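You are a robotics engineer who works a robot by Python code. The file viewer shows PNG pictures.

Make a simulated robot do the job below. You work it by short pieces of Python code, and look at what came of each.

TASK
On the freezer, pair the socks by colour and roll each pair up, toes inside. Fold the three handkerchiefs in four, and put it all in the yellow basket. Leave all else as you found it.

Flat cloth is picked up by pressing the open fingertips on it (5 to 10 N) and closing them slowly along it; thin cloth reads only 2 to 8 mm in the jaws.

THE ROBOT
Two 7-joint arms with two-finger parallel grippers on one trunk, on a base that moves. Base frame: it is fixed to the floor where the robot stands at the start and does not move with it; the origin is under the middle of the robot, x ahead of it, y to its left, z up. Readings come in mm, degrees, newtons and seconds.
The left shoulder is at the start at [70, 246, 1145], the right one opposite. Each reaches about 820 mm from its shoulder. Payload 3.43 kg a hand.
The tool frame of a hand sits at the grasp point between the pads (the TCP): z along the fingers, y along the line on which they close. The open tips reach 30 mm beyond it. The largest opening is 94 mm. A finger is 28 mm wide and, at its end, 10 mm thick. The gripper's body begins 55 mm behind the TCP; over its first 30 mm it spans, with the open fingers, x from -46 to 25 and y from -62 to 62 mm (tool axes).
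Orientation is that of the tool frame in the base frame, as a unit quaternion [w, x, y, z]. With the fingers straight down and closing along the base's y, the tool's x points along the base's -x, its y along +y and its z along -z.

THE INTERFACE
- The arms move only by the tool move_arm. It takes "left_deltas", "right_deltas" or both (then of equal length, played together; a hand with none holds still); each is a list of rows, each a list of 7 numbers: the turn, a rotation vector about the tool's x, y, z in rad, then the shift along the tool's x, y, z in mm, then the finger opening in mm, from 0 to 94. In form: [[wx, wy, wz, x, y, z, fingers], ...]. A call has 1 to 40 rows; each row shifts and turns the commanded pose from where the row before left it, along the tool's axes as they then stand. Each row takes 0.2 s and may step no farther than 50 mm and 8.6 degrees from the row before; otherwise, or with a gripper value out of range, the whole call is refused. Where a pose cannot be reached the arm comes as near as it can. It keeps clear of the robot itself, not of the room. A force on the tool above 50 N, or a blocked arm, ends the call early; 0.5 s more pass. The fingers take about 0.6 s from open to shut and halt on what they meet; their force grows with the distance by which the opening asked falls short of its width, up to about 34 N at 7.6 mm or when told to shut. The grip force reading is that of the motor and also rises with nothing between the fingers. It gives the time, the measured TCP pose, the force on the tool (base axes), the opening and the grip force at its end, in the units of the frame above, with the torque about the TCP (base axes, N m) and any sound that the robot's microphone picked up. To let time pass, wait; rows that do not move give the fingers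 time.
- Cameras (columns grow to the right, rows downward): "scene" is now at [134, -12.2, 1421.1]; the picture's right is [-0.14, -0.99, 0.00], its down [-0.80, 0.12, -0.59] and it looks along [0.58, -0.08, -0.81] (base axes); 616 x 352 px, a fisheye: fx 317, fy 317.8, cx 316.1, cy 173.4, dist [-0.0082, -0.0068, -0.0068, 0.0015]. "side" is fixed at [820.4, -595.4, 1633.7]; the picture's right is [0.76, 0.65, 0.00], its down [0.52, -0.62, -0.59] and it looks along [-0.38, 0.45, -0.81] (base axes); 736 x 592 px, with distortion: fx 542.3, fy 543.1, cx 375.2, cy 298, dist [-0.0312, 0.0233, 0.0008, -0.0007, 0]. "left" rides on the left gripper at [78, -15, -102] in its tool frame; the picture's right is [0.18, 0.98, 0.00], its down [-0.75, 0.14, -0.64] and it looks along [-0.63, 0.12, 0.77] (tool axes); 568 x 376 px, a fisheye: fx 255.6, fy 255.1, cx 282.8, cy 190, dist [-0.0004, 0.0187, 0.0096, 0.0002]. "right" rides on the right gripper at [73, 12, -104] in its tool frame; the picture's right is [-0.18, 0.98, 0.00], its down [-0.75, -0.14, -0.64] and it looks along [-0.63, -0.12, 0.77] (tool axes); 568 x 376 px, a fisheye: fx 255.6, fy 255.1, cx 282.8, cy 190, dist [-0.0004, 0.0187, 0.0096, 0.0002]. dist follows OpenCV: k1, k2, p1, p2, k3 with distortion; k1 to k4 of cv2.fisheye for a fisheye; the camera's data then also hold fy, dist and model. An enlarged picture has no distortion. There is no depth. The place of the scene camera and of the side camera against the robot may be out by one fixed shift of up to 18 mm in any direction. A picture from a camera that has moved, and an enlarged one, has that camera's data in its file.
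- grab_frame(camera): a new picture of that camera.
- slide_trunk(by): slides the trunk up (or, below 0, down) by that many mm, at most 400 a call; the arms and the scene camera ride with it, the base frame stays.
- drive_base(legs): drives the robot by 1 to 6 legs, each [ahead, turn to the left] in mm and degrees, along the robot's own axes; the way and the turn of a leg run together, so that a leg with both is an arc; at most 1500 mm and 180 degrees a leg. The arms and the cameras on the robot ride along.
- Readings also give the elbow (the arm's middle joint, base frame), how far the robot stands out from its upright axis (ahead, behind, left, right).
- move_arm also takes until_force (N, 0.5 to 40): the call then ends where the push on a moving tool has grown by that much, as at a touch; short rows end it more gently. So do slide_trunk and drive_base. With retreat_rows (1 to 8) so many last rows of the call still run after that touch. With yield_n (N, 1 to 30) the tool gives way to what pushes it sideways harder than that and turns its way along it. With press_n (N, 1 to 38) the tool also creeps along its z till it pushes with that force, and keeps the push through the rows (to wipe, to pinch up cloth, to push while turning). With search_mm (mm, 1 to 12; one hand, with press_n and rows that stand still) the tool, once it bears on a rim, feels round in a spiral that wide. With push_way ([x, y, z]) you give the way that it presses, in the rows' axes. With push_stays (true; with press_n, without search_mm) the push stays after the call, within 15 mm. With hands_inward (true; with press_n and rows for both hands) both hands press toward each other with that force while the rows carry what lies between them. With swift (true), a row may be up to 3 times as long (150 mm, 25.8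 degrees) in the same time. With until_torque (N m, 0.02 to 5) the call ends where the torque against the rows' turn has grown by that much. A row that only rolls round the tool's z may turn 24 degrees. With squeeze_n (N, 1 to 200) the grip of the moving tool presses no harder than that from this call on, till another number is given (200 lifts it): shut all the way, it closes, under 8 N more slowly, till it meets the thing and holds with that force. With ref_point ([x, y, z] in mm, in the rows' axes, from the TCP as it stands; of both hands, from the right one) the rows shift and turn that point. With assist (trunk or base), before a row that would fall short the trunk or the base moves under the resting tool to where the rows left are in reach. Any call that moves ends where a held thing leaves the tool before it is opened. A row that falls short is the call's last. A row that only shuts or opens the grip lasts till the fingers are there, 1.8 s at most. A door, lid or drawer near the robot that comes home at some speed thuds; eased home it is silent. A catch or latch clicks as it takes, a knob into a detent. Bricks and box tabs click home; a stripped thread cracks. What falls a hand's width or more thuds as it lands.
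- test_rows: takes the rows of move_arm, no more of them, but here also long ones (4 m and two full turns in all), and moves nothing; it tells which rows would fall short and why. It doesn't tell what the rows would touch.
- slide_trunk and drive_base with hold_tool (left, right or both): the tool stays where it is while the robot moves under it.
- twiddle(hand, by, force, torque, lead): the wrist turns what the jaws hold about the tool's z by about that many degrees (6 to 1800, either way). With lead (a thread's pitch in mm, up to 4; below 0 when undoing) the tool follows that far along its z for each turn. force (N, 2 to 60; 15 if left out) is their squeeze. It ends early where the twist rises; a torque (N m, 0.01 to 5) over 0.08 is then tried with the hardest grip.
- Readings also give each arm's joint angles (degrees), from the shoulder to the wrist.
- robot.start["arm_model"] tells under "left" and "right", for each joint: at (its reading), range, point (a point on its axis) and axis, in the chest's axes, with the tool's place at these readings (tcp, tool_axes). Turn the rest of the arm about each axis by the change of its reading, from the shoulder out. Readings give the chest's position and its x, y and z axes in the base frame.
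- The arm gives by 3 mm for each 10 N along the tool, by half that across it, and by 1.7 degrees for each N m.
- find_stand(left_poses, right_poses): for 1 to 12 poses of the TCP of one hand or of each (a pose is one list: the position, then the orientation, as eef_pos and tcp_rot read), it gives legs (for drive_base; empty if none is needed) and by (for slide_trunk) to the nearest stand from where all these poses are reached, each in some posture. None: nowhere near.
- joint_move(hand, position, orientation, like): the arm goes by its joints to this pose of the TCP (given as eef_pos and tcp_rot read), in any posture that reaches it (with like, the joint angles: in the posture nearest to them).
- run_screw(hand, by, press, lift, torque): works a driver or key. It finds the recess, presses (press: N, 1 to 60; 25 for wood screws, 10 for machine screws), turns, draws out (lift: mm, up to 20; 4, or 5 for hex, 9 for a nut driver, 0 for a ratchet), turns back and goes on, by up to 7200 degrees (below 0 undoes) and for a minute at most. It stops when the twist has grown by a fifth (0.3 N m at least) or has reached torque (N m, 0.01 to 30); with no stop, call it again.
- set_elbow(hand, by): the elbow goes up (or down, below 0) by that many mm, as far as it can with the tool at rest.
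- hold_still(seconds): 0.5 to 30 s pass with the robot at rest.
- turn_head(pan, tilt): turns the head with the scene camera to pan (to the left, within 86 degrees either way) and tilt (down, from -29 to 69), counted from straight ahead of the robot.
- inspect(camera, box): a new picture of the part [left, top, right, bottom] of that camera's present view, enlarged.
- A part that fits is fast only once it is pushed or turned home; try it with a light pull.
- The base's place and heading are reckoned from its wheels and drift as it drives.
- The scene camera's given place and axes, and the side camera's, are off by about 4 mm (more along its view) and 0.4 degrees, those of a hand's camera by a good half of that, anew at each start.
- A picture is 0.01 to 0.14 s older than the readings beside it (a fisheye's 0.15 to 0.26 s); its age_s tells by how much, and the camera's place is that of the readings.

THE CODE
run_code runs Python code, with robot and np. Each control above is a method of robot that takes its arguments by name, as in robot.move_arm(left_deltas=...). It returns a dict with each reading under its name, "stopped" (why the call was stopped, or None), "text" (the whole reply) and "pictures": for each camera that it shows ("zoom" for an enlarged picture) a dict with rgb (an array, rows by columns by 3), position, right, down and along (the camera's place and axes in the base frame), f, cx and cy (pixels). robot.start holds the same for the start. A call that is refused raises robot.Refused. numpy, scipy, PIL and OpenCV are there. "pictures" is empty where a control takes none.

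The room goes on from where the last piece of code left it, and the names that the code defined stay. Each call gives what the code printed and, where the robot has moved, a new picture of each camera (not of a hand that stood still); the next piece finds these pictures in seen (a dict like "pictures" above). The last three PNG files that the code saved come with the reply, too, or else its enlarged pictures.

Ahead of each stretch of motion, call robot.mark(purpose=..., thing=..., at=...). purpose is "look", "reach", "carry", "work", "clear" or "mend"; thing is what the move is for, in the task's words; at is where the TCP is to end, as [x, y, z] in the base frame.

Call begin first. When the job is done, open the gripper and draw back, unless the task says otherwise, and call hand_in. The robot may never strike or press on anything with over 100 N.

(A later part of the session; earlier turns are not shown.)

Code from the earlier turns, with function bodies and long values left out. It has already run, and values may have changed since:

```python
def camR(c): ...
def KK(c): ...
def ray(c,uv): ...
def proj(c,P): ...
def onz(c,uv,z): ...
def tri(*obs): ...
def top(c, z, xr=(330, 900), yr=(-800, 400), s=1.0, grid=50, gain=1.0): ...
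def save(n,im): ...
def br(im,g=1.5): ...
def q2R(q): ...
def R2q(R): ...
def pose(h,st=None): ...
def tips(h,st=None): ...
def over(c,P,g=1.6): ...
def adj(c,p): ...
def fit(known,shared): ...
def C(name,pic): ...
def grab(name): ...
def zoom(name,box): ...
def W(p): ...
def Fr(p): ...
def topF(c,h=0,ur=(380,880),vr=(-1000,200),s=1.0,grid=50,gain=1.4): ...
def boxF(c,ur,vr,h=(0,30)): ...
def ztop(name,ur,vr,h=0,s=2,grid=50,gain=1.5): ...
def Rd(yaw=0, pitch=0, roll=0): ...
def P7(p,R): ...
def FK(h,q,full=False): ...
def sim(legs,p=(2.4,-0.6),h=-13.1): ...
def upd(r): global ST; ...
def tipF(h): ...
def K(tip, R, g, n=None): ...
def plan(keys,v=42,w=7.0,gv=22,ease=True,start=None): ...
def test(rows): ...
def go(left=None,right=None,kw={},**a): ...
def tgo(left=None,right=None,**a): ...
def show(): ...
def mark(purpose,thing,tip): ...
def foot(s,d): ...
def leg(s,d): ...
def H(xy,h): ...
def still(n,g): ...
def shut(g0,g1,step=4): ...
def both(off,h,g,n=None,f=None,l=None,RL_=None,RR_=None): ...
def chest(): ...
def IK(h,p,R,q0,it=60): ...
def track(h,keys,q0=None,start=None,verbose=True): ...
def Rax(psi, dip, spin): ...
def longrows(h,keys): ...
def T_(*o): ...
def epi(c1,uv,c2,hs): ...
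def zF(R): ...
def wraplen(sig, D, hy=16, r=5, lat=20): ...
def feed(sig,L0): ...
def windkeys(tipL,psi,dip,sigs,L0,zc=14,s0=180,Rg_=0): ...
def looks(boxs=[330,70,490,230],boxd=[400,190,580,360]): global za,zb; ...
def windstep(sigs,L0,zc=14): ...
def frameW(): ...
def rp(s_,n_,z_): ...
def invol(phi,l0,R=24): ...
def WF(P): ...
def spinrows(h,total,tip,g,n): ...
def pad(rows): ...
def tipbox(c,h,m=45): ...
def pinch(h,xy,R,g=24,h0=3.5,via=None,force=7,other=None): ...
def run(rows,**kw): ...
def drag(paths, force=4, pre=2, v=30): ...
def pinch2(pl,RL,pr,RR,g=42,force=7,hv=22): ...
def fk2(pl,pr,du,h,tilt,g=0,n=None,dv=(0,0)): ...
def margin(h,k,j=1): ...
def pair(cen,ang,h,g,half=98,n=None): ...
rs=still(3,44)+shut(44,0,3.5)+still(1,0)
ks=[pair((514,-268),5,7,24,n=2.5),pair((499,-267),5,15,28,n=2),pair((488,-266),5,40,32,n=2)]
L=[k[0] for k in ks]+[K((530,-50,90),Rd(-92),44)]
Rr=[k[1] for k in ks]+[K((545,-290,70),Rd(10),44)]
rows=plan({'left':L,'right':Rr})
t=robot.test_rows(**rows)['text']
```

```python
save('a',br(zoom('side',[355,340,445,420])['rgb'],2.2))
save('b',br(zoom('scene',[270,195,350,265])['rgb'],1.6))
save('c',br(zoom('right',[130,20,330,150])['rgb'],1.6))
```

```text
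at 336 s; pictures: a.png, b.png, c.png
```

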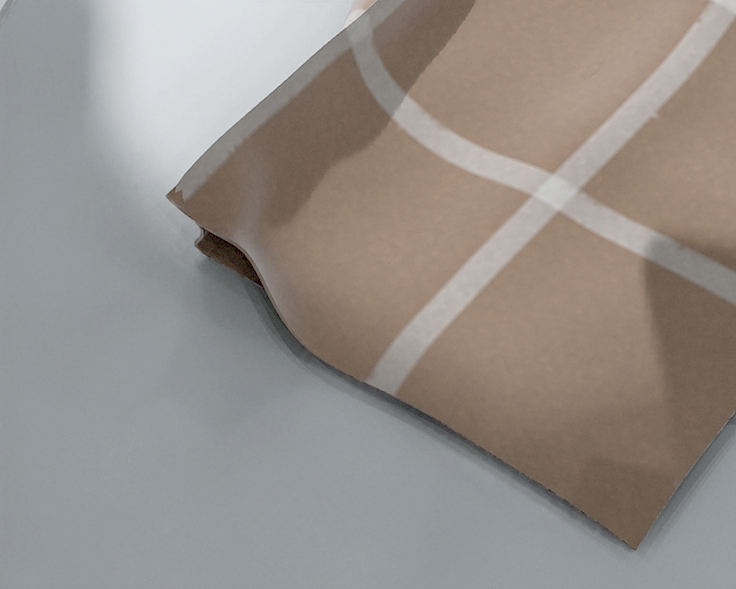

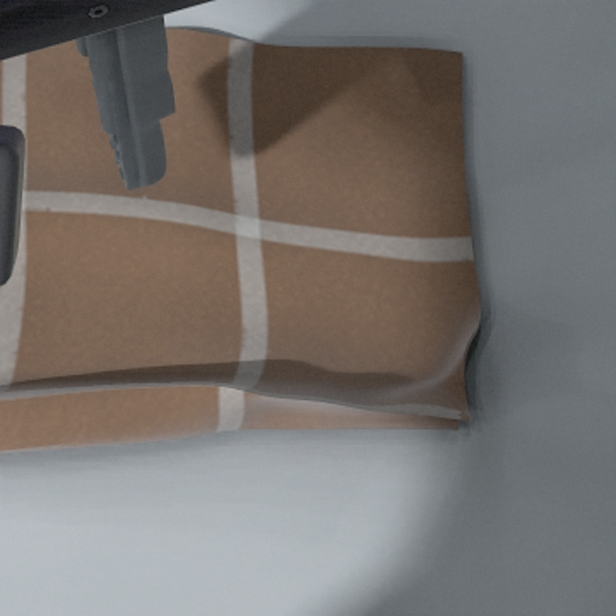

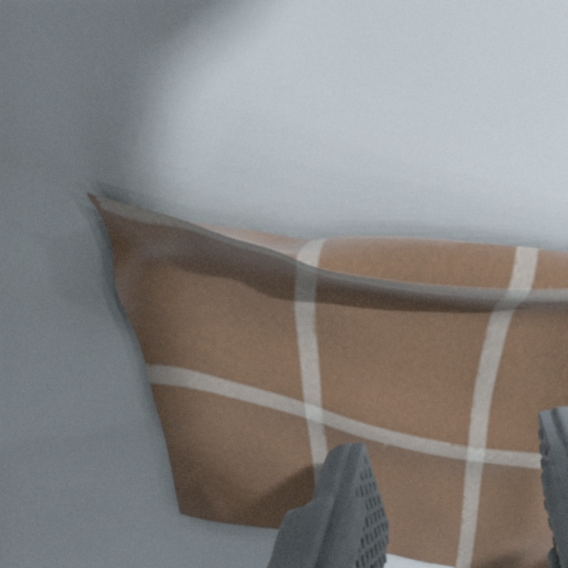

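```python
mark('reach','brown handkerchief',(566,-276,2))
R=Rd(-7)
rows=plan({'right':[K((566,-276,24),R,44),K((566,-276,5),R,44,2)]})
print(robot.test_rows(**rows)['text']); run(rows)
mark('work','brown handkerchief',(566,-276,2))
run({'right_deltas':still(3,44)+shut(44,0,3.5)+still(1,0)},press_n=7); show()
c=grab('right'); save('c',br(c['rgb'],1.4))
save('a',br(zoom('scene',[180,160,350,290])['rgb'],1.3))
save('b',br(zoom('side',[370,270,530,430])['rgb'],1.7))
```

```text
every row is in reach
left tip [529.9 -50.2  89.6] z [-0. -0. -1.] y [ 1.   -0.04 -0.  ] gap 43.6 gf 0.0 F [0.9, -1.8, -0.3] q [162.2, 44.9, 12.5, 127.1, -39.5, -68.1, -33.6] elb [290. 119. 473.]
right tip [ 565.8 -276.     2. ] z [ 0. -0. -1.] y [ 0.12  0.99 -0.  ] gap 1.9 gf 34.3 F [-0.7, -0.6, 7.0] q [107.8, 4.8, 62.4, 92.7, -50.2, -76.2, 108.1] elb [ 483. -571.  358.]
t 343.3 stopped None chest [201.0, -290.5, 1147.1]
at 343 s; pictures: scene, right, side, c.png, a.png, b.png
```

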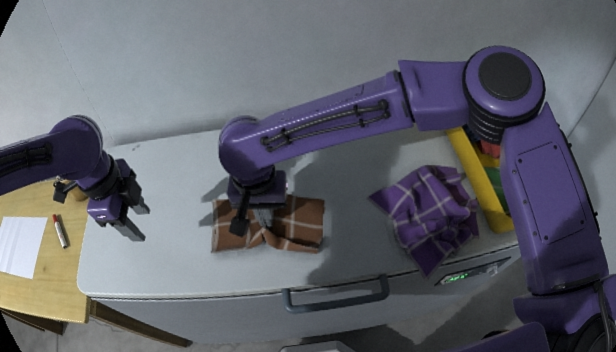

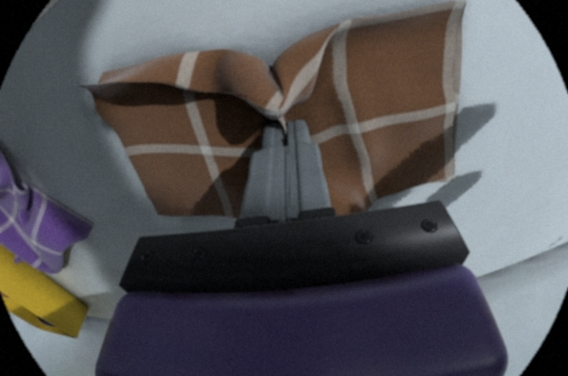

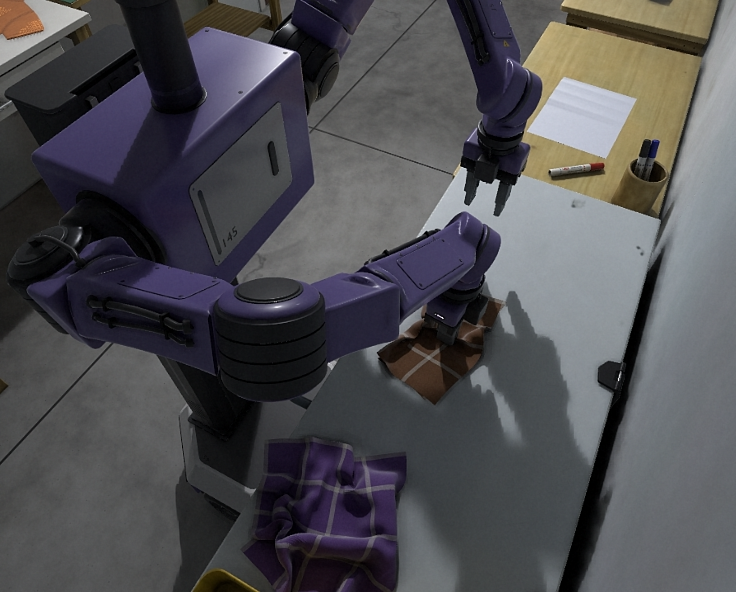

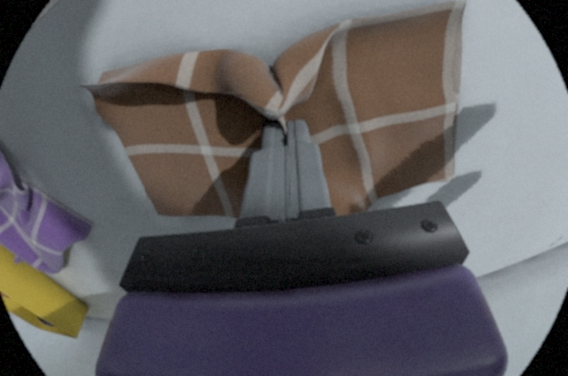

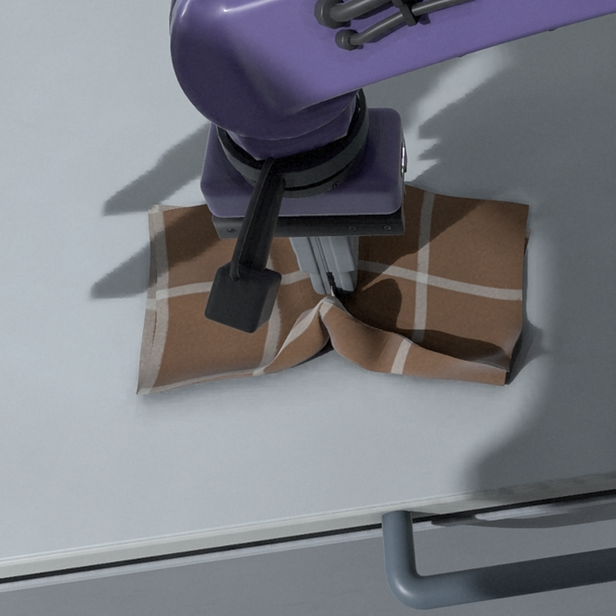

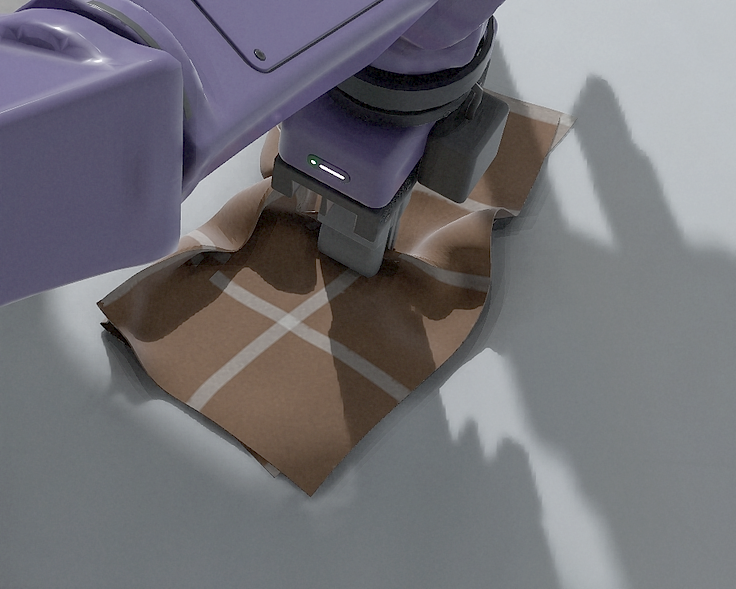

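```python
mark('mend','brown handkerchief',(545,-278,45))
run({'right_deltas':shut(2,46,7)},press_n=4)
go(right=[K((566,-276,22),Rd(-7),46,2),K((535,-280,50),Rd(45),40)]); show()
save('a',ztop('scene',(430,700),(-470,-100),2,2.5,gain=1.6))
save('b',ztop('side',(430,700),(-470,-100),2,2.5,gain=2))
c=grab('right'); save('c',br(c['rgb'],1.5))
```

```text
left tip [530.4 -50.1  89.3] z [-0. -0. -1.] y [ 1.   -0.04 -0.  ] gap 43.6 gf 0.1 F [0.6, -1.7, -0.9] q [162.2, 44.9, 12.5, 127.1, -39.5, -68.1, -33.6] elb [290. 119. 473.]
right tip [ 535.4 -280.1   48.3] z [ 0. -0. -1.] y [-0.7   0.71 -0.  ] gap 40.8 gf 0.2 F [2.2, -1.2, 0.6] q [106.2, 10.9, 72.9, 100.8, -50.6, -88.0, 66.9] elb [ 483. -600.  355.]
t 354.4 stopped None chest [201.6, -290.2, 1147.4]
at 354 s; pictures: scene, right, side, a.png, b.png, c.png
```

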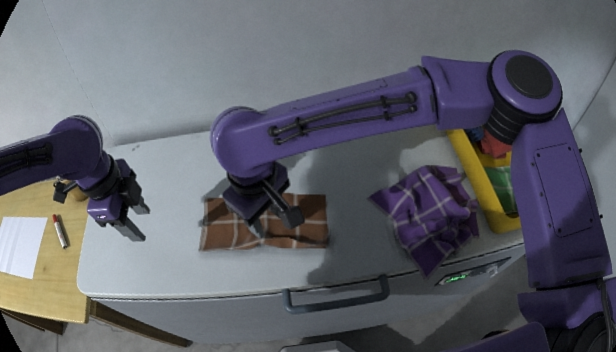

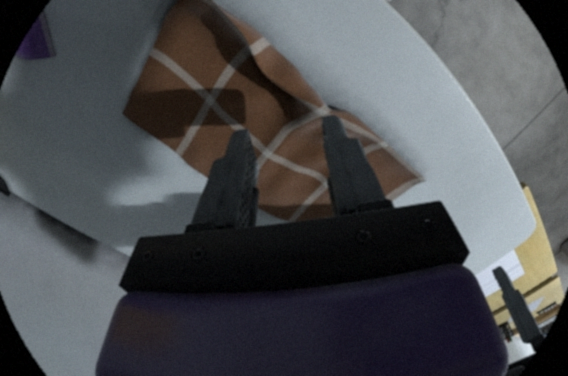

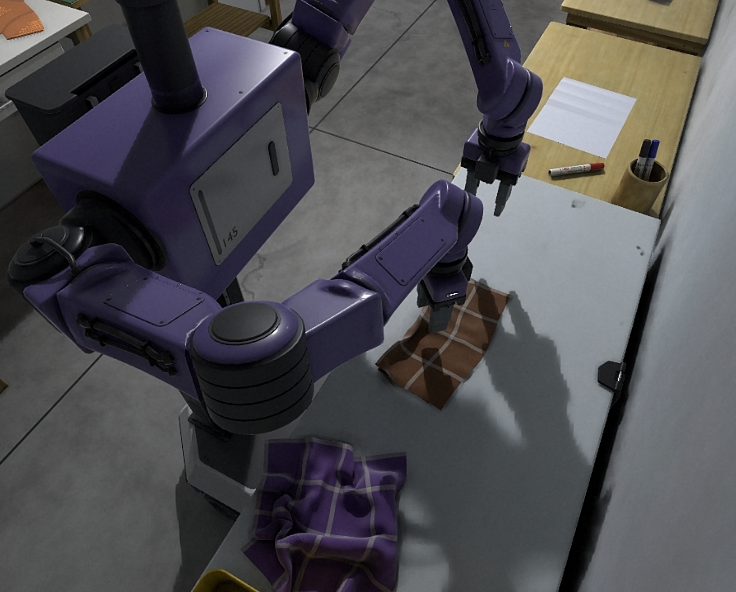

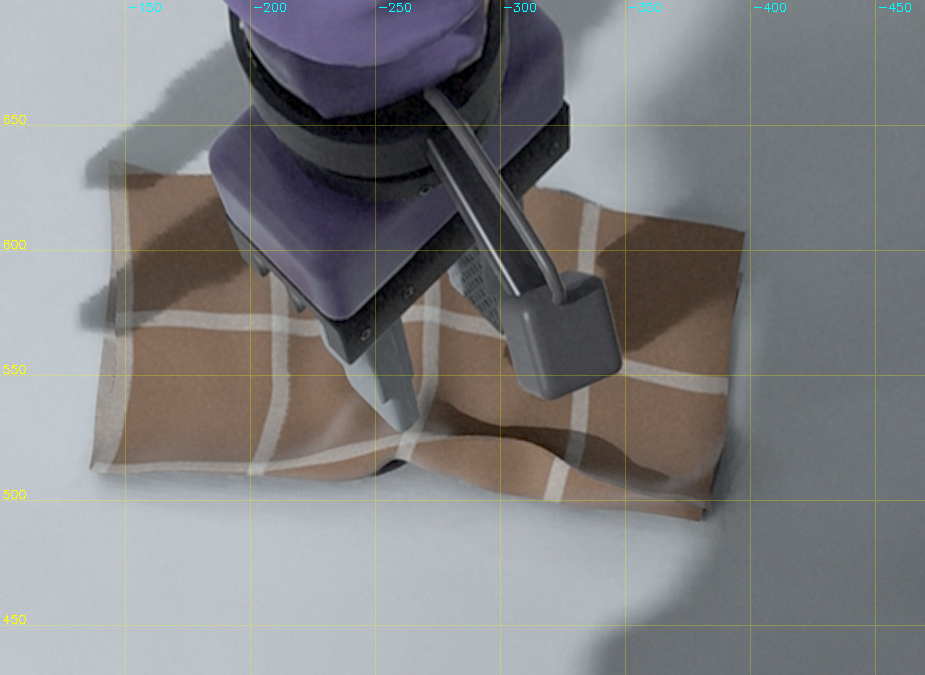

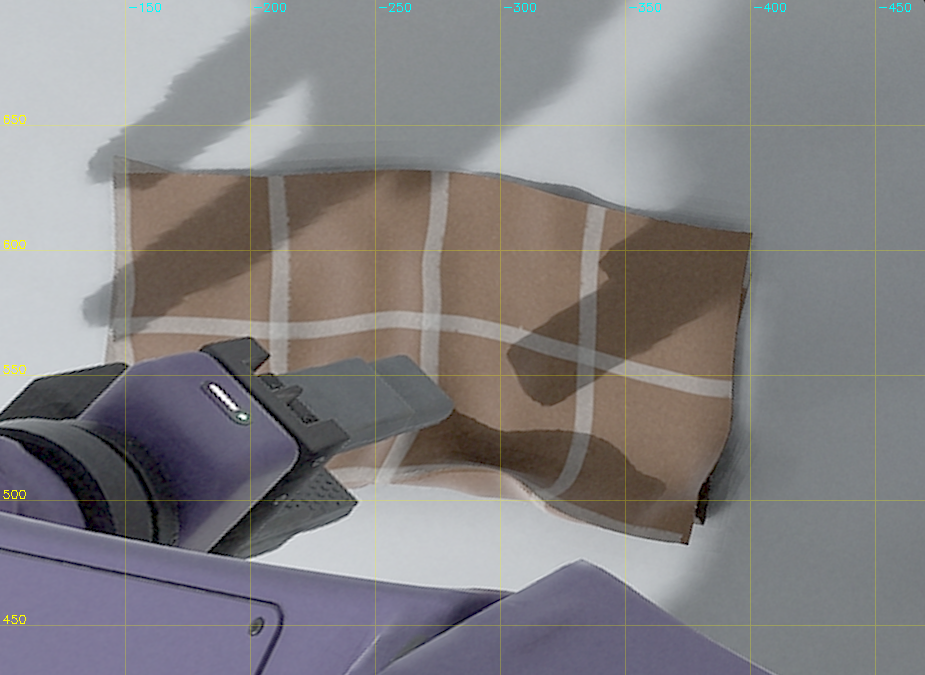

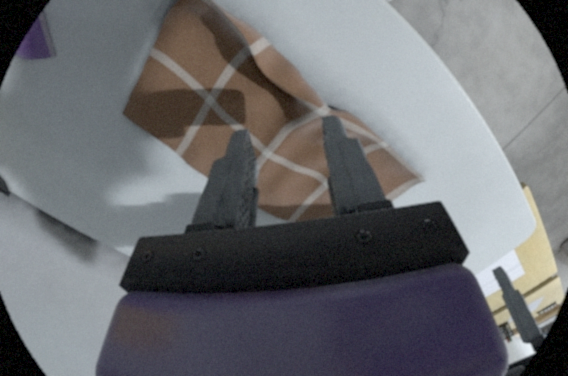

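```python
ks=[K((513,-303,36),Rd(80),34),K((513,-303,10),Rd(80),34,2)]
k2=[K((503,-302,42),Rd(80,0,-8),0,3),K((478,-300,30),Rd(80,0,-18),0,2),K((458,-298,12),Rd(80,0,-22),0,3)]
rows=plan({'right':ks+k2}); t=robot.test_rows(**rows)['text']; print(t); track('right',ks+k2)
if 'every row' in t:
    mark('mend','brown handkerchief',(513,-303,10))
    go(right=ks); run({'right_deltas':shut(34,0,9)+still(1,0)}); show()
    c=grab('right'); save('c',br(c['rgb'],1.5))
    save('a',br(zoom('scene',[190,170,350,290])['rgb'],1.3))
```

```text
every row is in reach
right [ 513. -303.   36.] [100.  17.  77. 109. -56. -92.  38.] err 0.0 elb [ 484. -630.  327.]
right [ 513. -303.   10.] [ 97.  17.  75. 108. -61. -90.  37.] err 0.001 elb [ 487. -628.  312.]
right [ 503. -302.   42.] [104.  15.  75. 115. -62. -92.  46.] err 0.0 elb [ 482. -621.  345.]
right [ 478. -300.   30.] [108.   9.  71. 122. -71. -92.  61.] err 0.0 elb [ 481. -593.  363.]
right [ 458. -298.   12.] [108.   4.  68. 125. -76. -92.  70.] err 0.0 elb [ 482. -566.  364.]
left tip [530.4 -50.2  89.3] z [-0. -0. -1.] y [ 1.   -0.04 -0.  ] gap 43.6 gf 0.0 F [0.4, -1.1, -0.1] q [162.1, 44.9, 12.5, 127.2, -39.6, -68.0, -33.6] elb [290. 119. 474.]
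right tip [ 512.1 -302.6   10.7] z [-0. -0. -1.] y [-0.99  0.17  0.  ] gap 1.9 gf 20.1 F [3.4, -1.4, -0.1] q [98.0, 16.3, 74.6, 108.1, -60.1, -89.7, 36.8] elb [ 487. -627.  315.]
t 358.6 stopped None chest [201.7, -290.3, 1147.8]
at 359 s; pictures: scene, right, side, c.png, a.png
```

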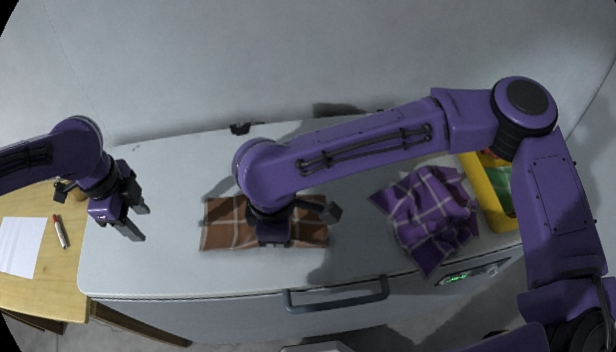

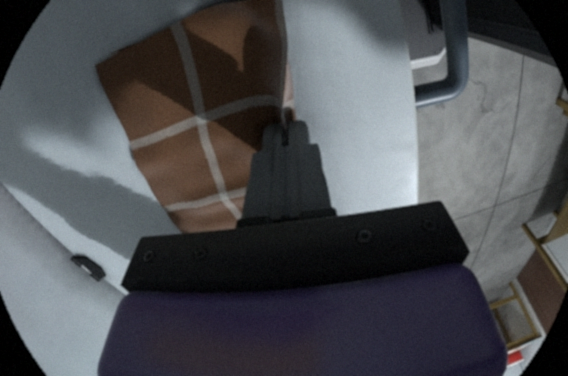

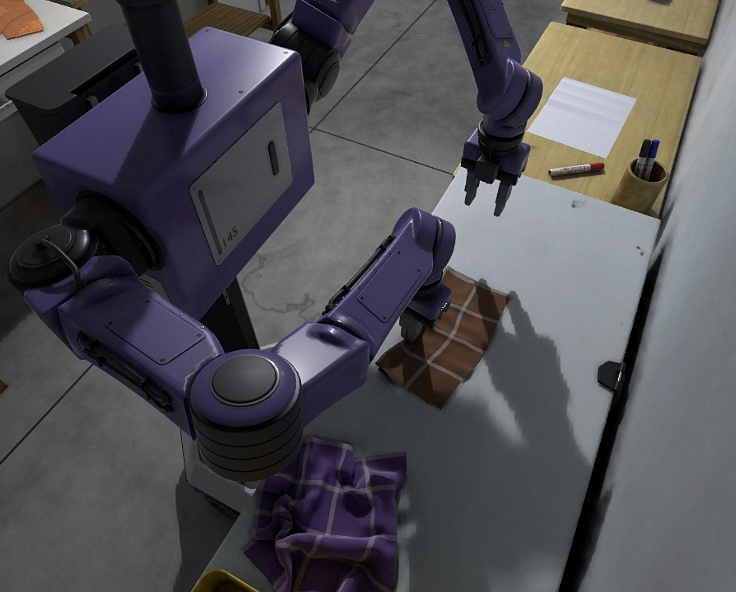

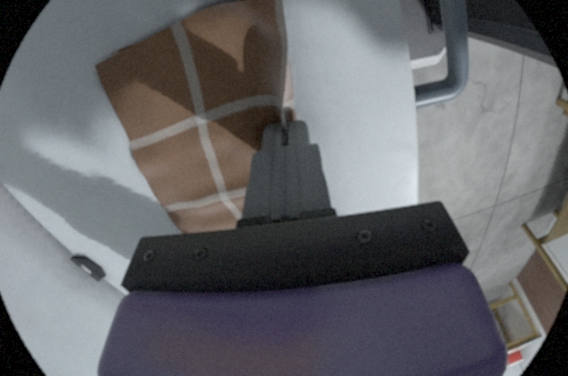

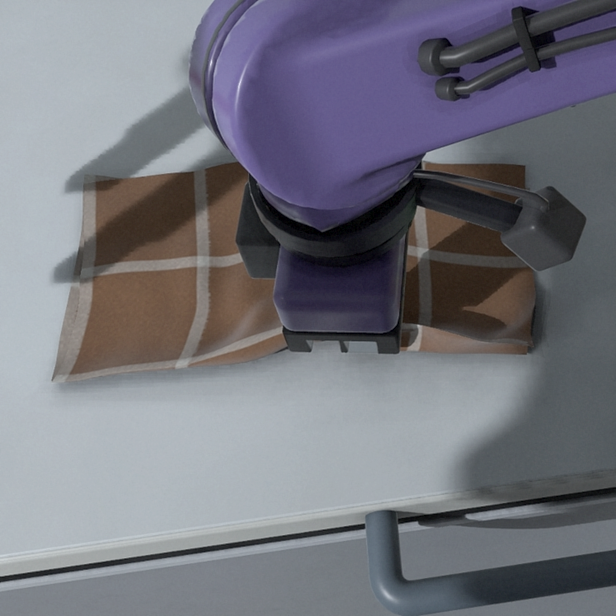

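```python
mark('mend','brown handkerchief',(460,-298,13))
go(right=[K((503,-302,48),Rd(80,0,-8),0,3),K((480,-300,36),Rd(80,0,-18),0,2),K((458,-298,14),Rd(80,0,-24),0,3)]); show()
c=grab('right'); save('c',br(c['rgb'],1.5))
save('a',br(zoom('scene',[180,170,350,300])['rgb'],1.3))
save('b',br(zoom('side',[330,250,510,420])['rgb'],1.7))
```

```text
left tip [530.5 -50.3  89.4] z [-0. -0. -1.] y [ 1.   -0.04 -0.  ] gap 43.6 gf 0.1 F [0.4, -1.7, -0.4] q [162.2, 44.9, 12.5, 127.1, -39.5, -68.1, -33.6] elb [290. 119. 473.]
right tip [ 458.4 -298.1   13.4] z [ 0.4  -0.07 -0.91] y [-0.9   0.16 -0.4 ] gap 1.9 gf 20.5 F [3.2, 0.5, 0.7] q [109.6, 3.0, 68.0, 125.0, -76.4, -92.8, 71.8] elb [ 480. -560.  369.]
t 361.0 stopped None chest [201.7, -290.5, 1147.1]
at 361 s; pictures: scene, right, side, c.png, a.png, b.png
```

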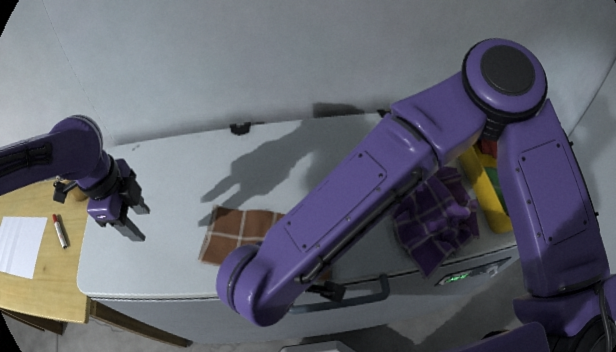

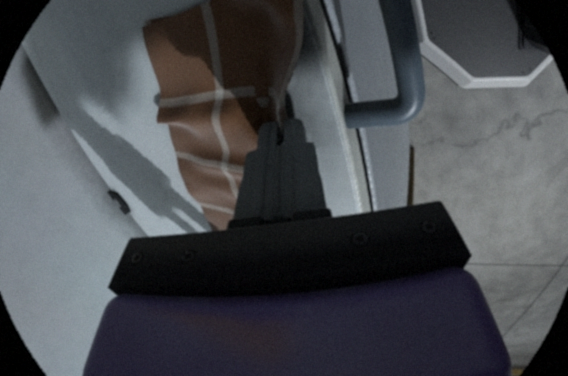

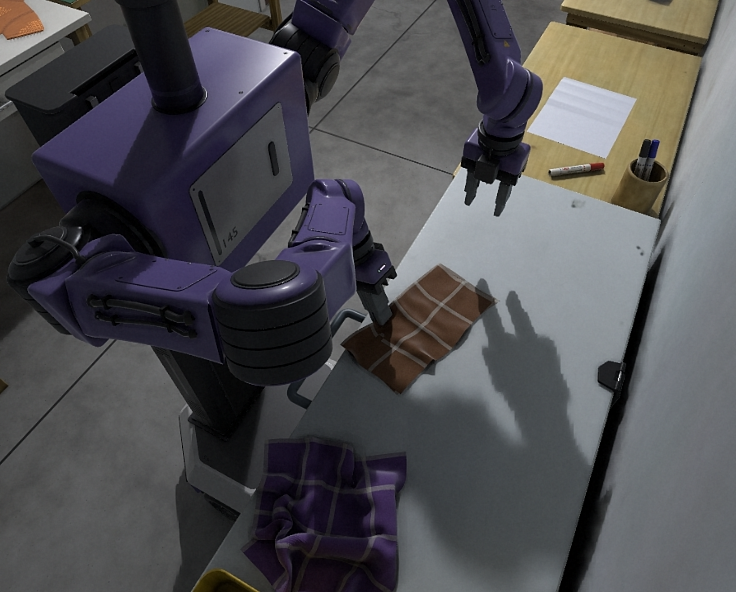

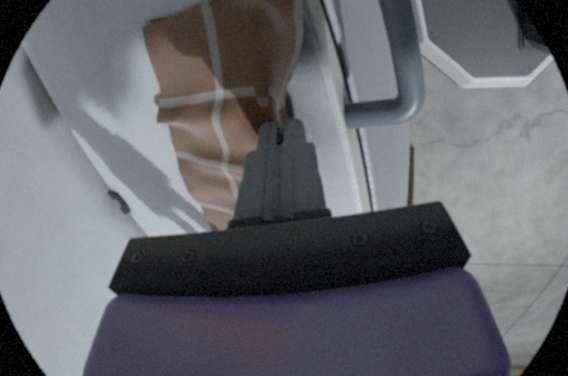

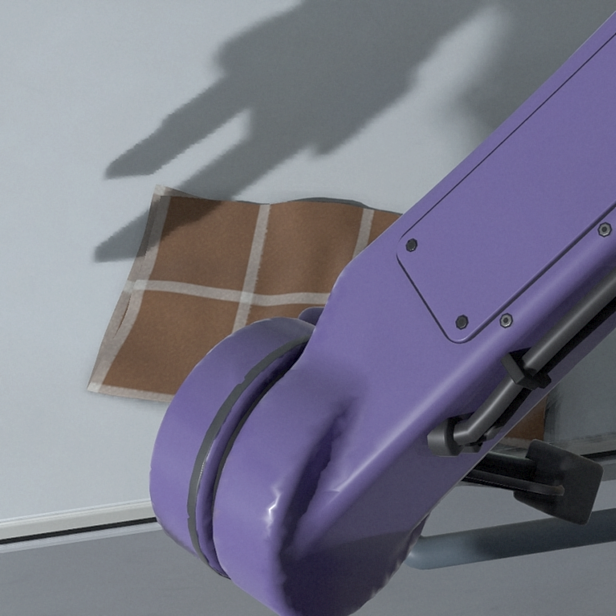

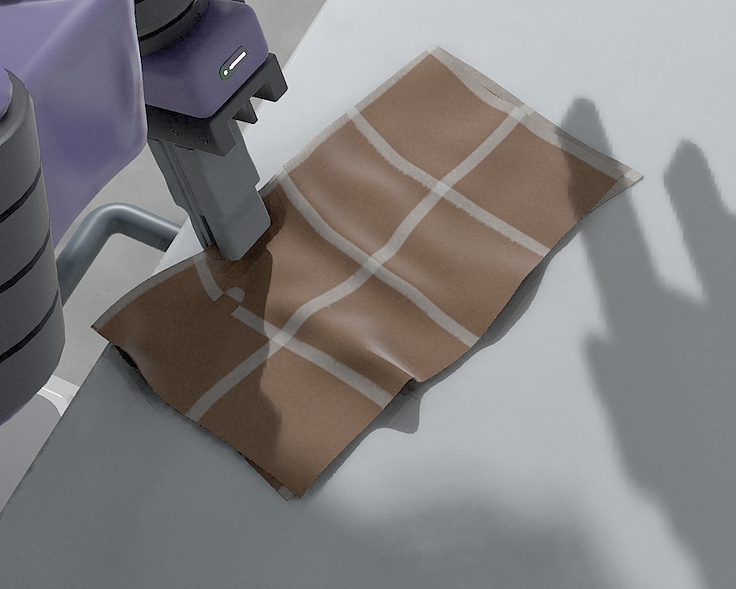

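```python
mark('clear','brown handkerchief',(500,-280,65))
ks=[K((457,-298,14),Rd(80,0,-24),20,2.5),K((443,-296,26),Rd(80,0,-22),24,2),K((448,-294,52),Rd(66,0,-14),32,2),K((495,-278,68),Rd(5),44)]
rows=plan({'right':ks}); t=robot.test_rows(**rows)['text']; print(t)
if 'every row' in t:
    run(rows); show()
    save('a',ztop('scene',(390,660),(-450,-100),2,2.5,gain=1.6))
    save('b',ztop('side',(390,660),(-450,-100),2,2.5,gain=2))
    c=grab('right'); save('c',topF(c,2,(390,660),(-450,-100),2.5,gain=1.6))
```

```text
every row is in reach
left tip [530.4 -50.2  89.3] z [-0. -0. -1.] y [ 1.   -0.04 -0.  ] gap 43.6 gf 0.0 F [0.3, -0.8, -0.4] q [162.2, 44.9, 12.5, 127.1, -39.5, -68.1, -33.6] elb [290. 119. 473.]
right tip [ 494.9 -277.9   68.5] z [ 0.   -0.01 -1.  ] y [-0.09  1.   -0.01] gap 43.4 gf 0.0 F [-0.1, -1.1, -0.4] q [116.6, 9.0, 69.4, 107.9, -45.2, -81.2, 108.3] elb [ 467. -591.  403.]
t 364.9 stopped None chest [201.6, -290.3, 1147.2]
at 365 s; pictures: scene, right, side, a.png, b.png, c.png
```

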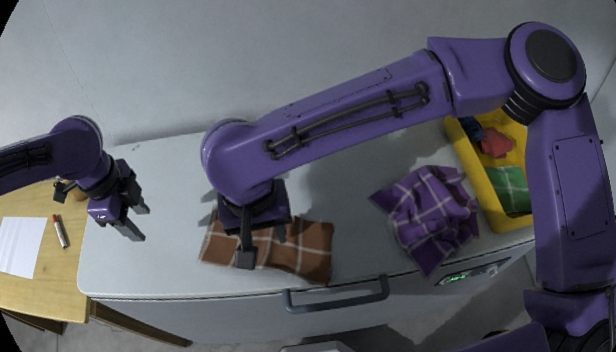

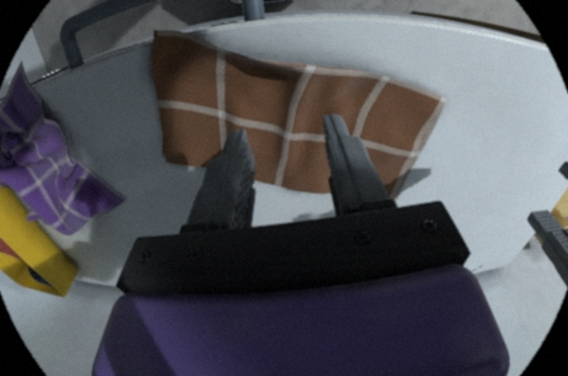

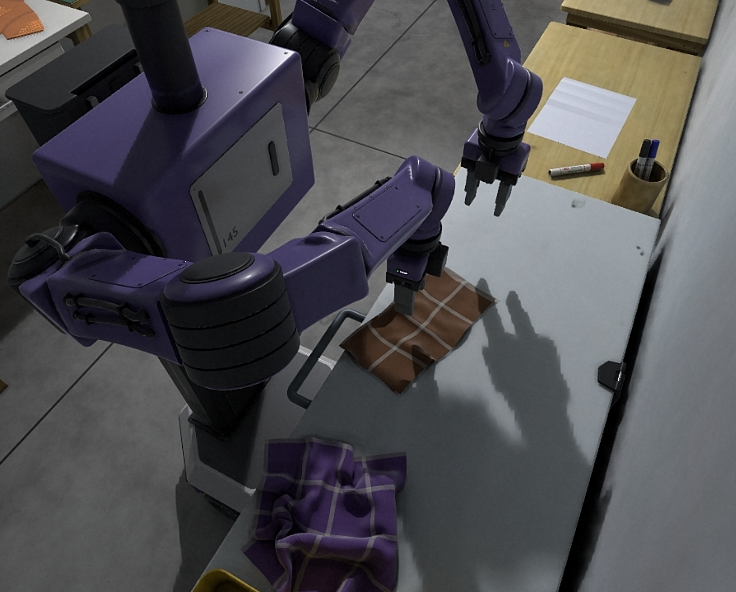

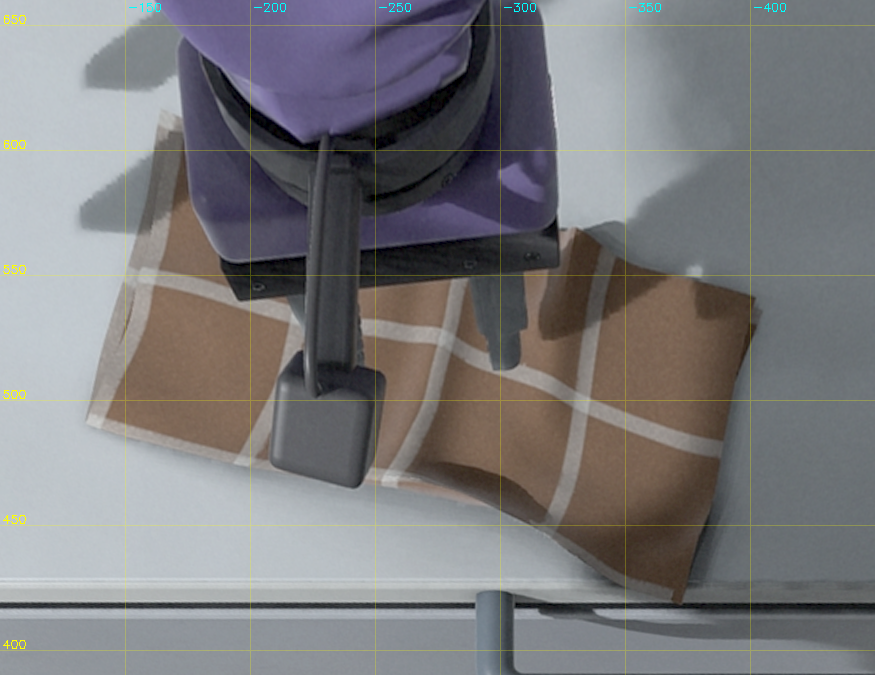

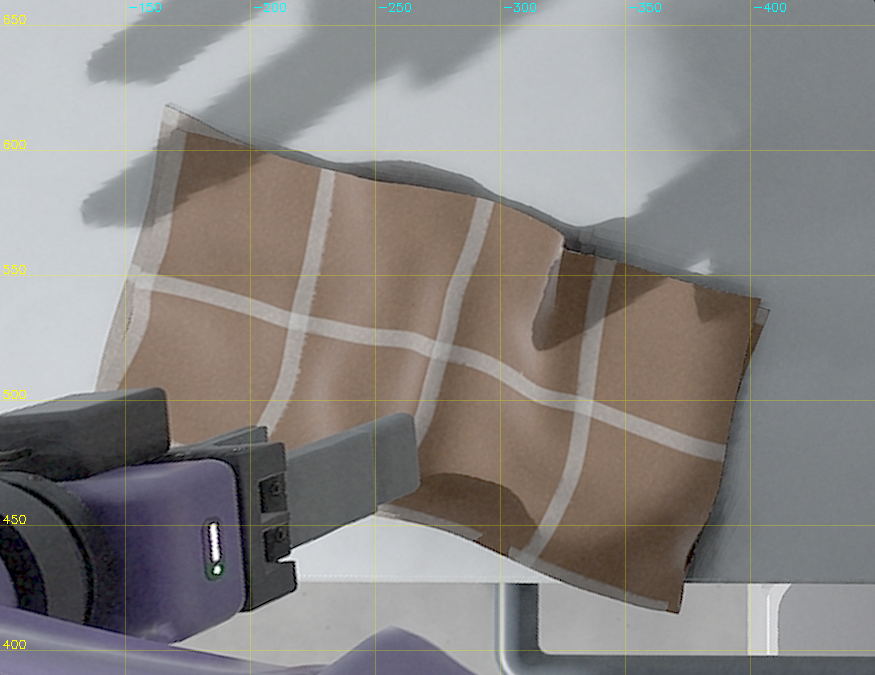

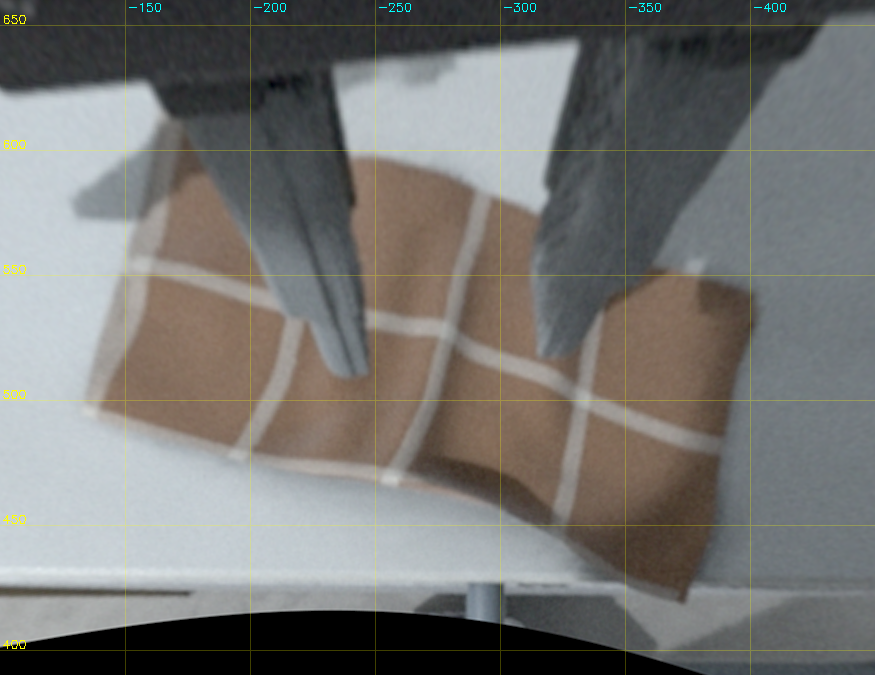

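```python
R=Rd(-16)
mark('work','brown handkerchief',(453,-287,2))
ks=[K((470,-292,30),R,56),K((463,-290,16),R,56,1.5),K((453,-287.5,4.5),R,56,2.5)]
ks2=[K((455,-288,16),R,56,1.5),K((510,-277,32),R,44,3)]
rows=plan({'right':ks+ks2}); t=robot.test_rows(**rows)['text']; print(t)
if 'every row' in t:
    go(right=ks); run({'right_deltas':still(4,56)},press_n=6); show()
    mark('reach','brown handkerchief',(520,-274,2))
    go(right=ks2); show()
    save('a',ztop('scene',(390,660),(-450,-100),2,2.5,gain=1.6))
    save('b',br(zoom('side',[330,250,510,420])['rgb'],1.7))
    c=grab('right'); save('c',br(c['rgb'],1.5))
```

```text
every row is in reach
left tip [529.8 -50.6  89.7] z [-0. -0. -1.] y [ 1.   -0.04 -0.  ] gap 43.6 gf 0.0 F [0.4, -1.6, -0.6] q [162.3, 44.9, 12.5, 127.1, -39.4, -68.2, -33.6] elb [290. 119. 473.]
right tip [ 452.5 -287.6    1.9] z [ 0.  0. -1.] y [0.28 0.96 0.  ] gap 55.4 gf 0.1 F [-0.4, -0.6, 8.1] q [116.5, 5.0, 61.2, 115.4, -55.9, -66.5, 133.4] elb [ 469. -572.  399.]
t 367.8 stopped None chest [200.9, -290.9, 1146.5]
left tip [530.4 -50.2  89.4] z [-0. -0. -1.] y [ 1.   -0.04 -0.  ] gap 43.6 gf 0.0 F [0.5, -1.2, -0.6] q [162.3, 44.9, 12.5, 127.1, -39.5, -68.1, -33.6] elb [290. 119. 473.]
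right tip [ 510.2 -276.9   28.7] z [-0.01 -0.   -1.  ] y [ 0.27  0.96 -0.  ] gap 44.2 gf 0.1 F [-1.3, 0.1, -0.1] q [115.3, 6.0, 63.2, 104.6, -48.1, -73.6, 123.8] elb [ 471. -577.  394.]
t 369.8 stopped None chest [201.6, -290.3, 1147.0]
at 370 s; pictures: scene, right, side, a.png, b.png, c.png
```

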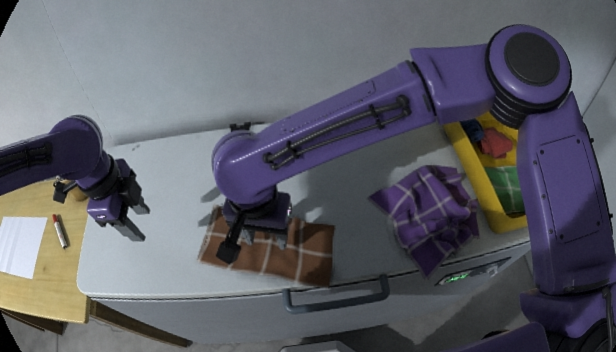

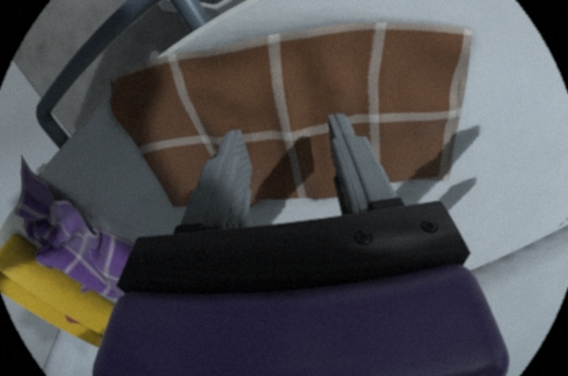

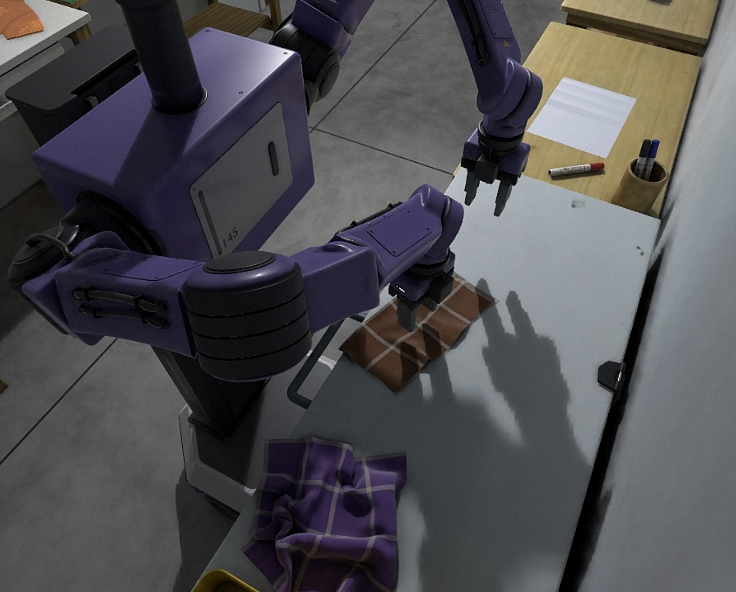

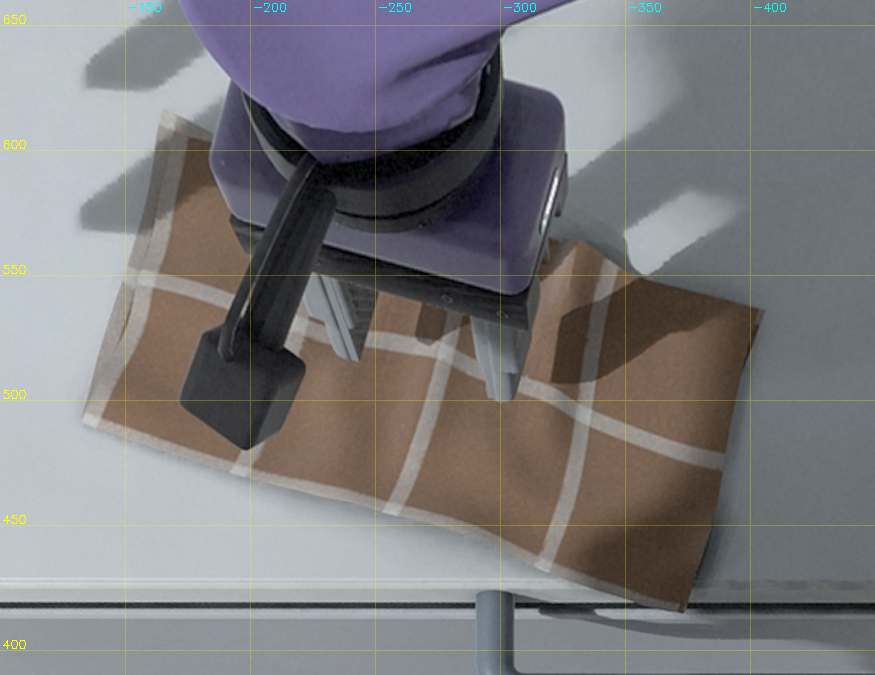

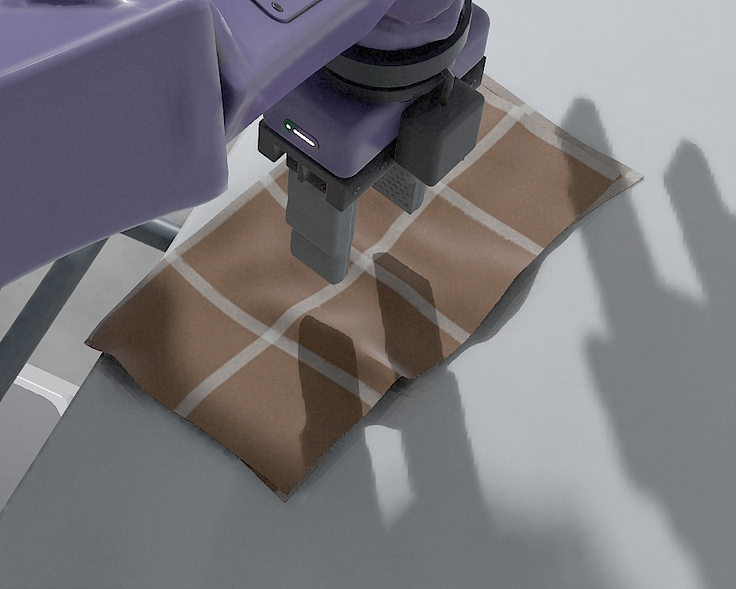

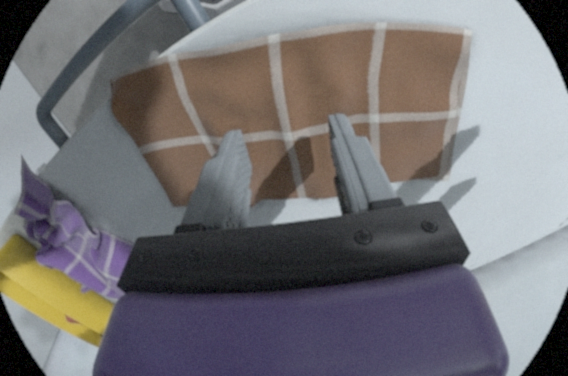

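```python
R=Rd(-17.5)
go(right=[K((514,-272,16),R,44,1.5),K((514,-272,5),R,44,2)])
mark('work','brown handkerchief',(514,-272,2))
run({'right_deltas':still(3,44)+shut(44,0,3.5)+still(1,0)},press_n=7); show()
c=grab('right'); save('c',br(c['rgb'],1.4))
save('a',br(zoom('scene',[180,170,350,300])['rgb'],1.3))
save('b',br(zoom('side',[330,250,510,420])['rgb'],1.7))
```

```text
left tip [530.1 -50.2  89.5] z [-0. -0. -1.] y [ 1.   -0.04 -0.  ] gap 43.6 gf 0.0 F [0.6, -1.5, -0.6] q [162.3, 44.9, 12.5, 127.1, -39.5, -68.1, -33.6] elb [290. 119. 473.]
right tip [ 513.7 -271.7    2. ] z [ 0.01  0.   -1.  ] y [0.31 0.95 0.01] gap 9.8 gf 29.5 F [-1.1, 0.5, 5.6] q [113.6, 3.2, 60.2, 102.8, -51.3, -69.2, 124.9] elb [ 474. -563.  385.]
t 375.0 stopped None chest [201.2, -290.4, 1147.0]
at 375 s; pictures: scene, right, side, c.png, a.png, b.png
```

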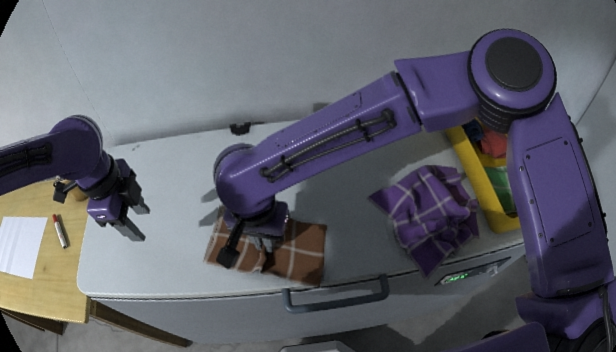

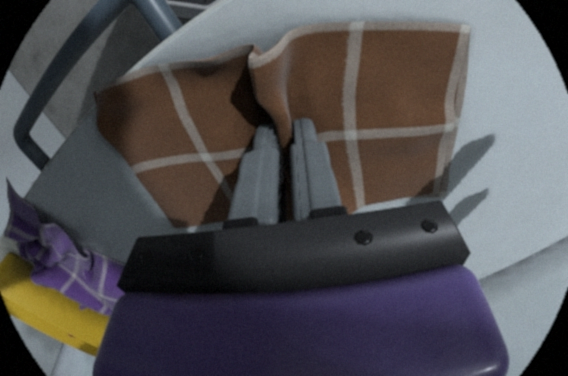

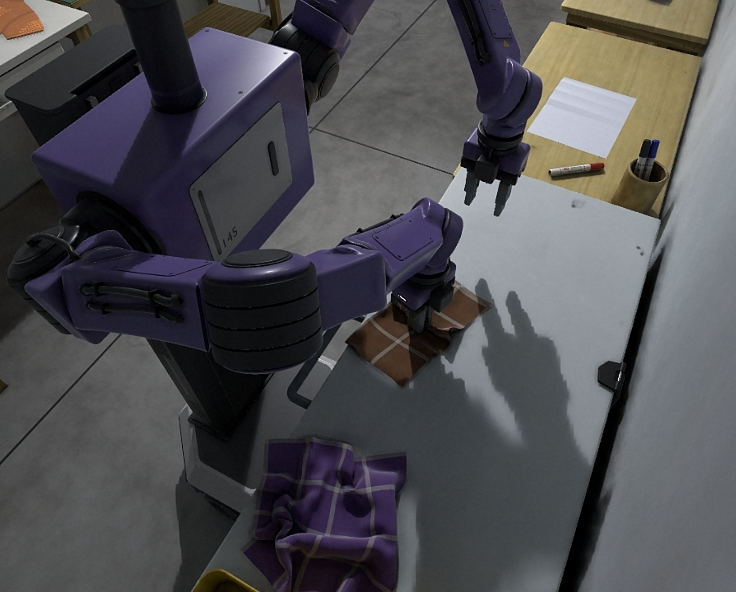

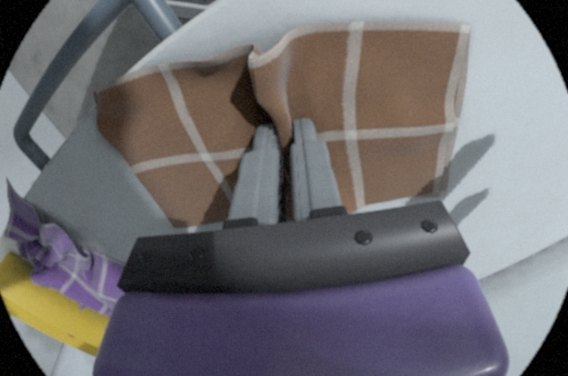

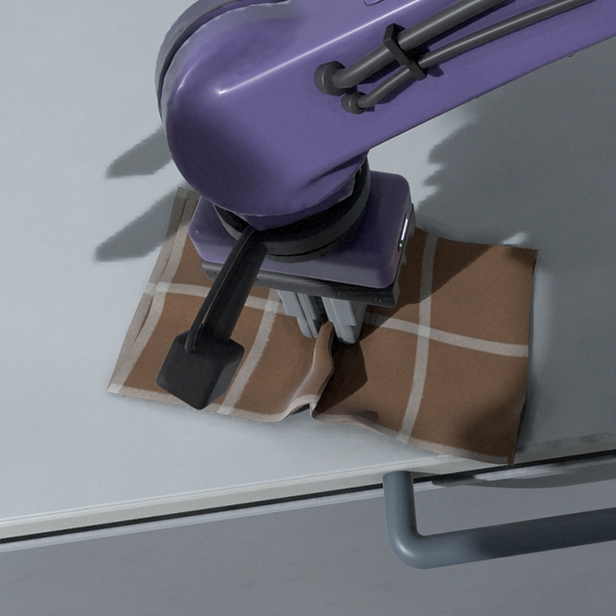

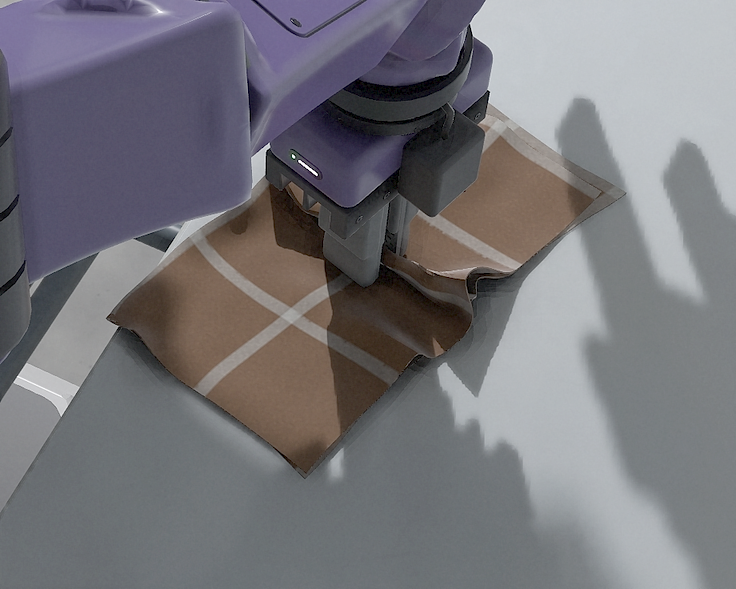

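```python
save('a',br(zoom('right',[225,30,345,170])['rgb'],1.6))
save('b',br(zoom('scene',[240,225,300,290])['rgb'],1.5))
save('c',br(zoom('side',[400,300,465,360])['rgb'],2.0))
```

```text
at 375 s; pictures: a.png, b.png, c.png
```

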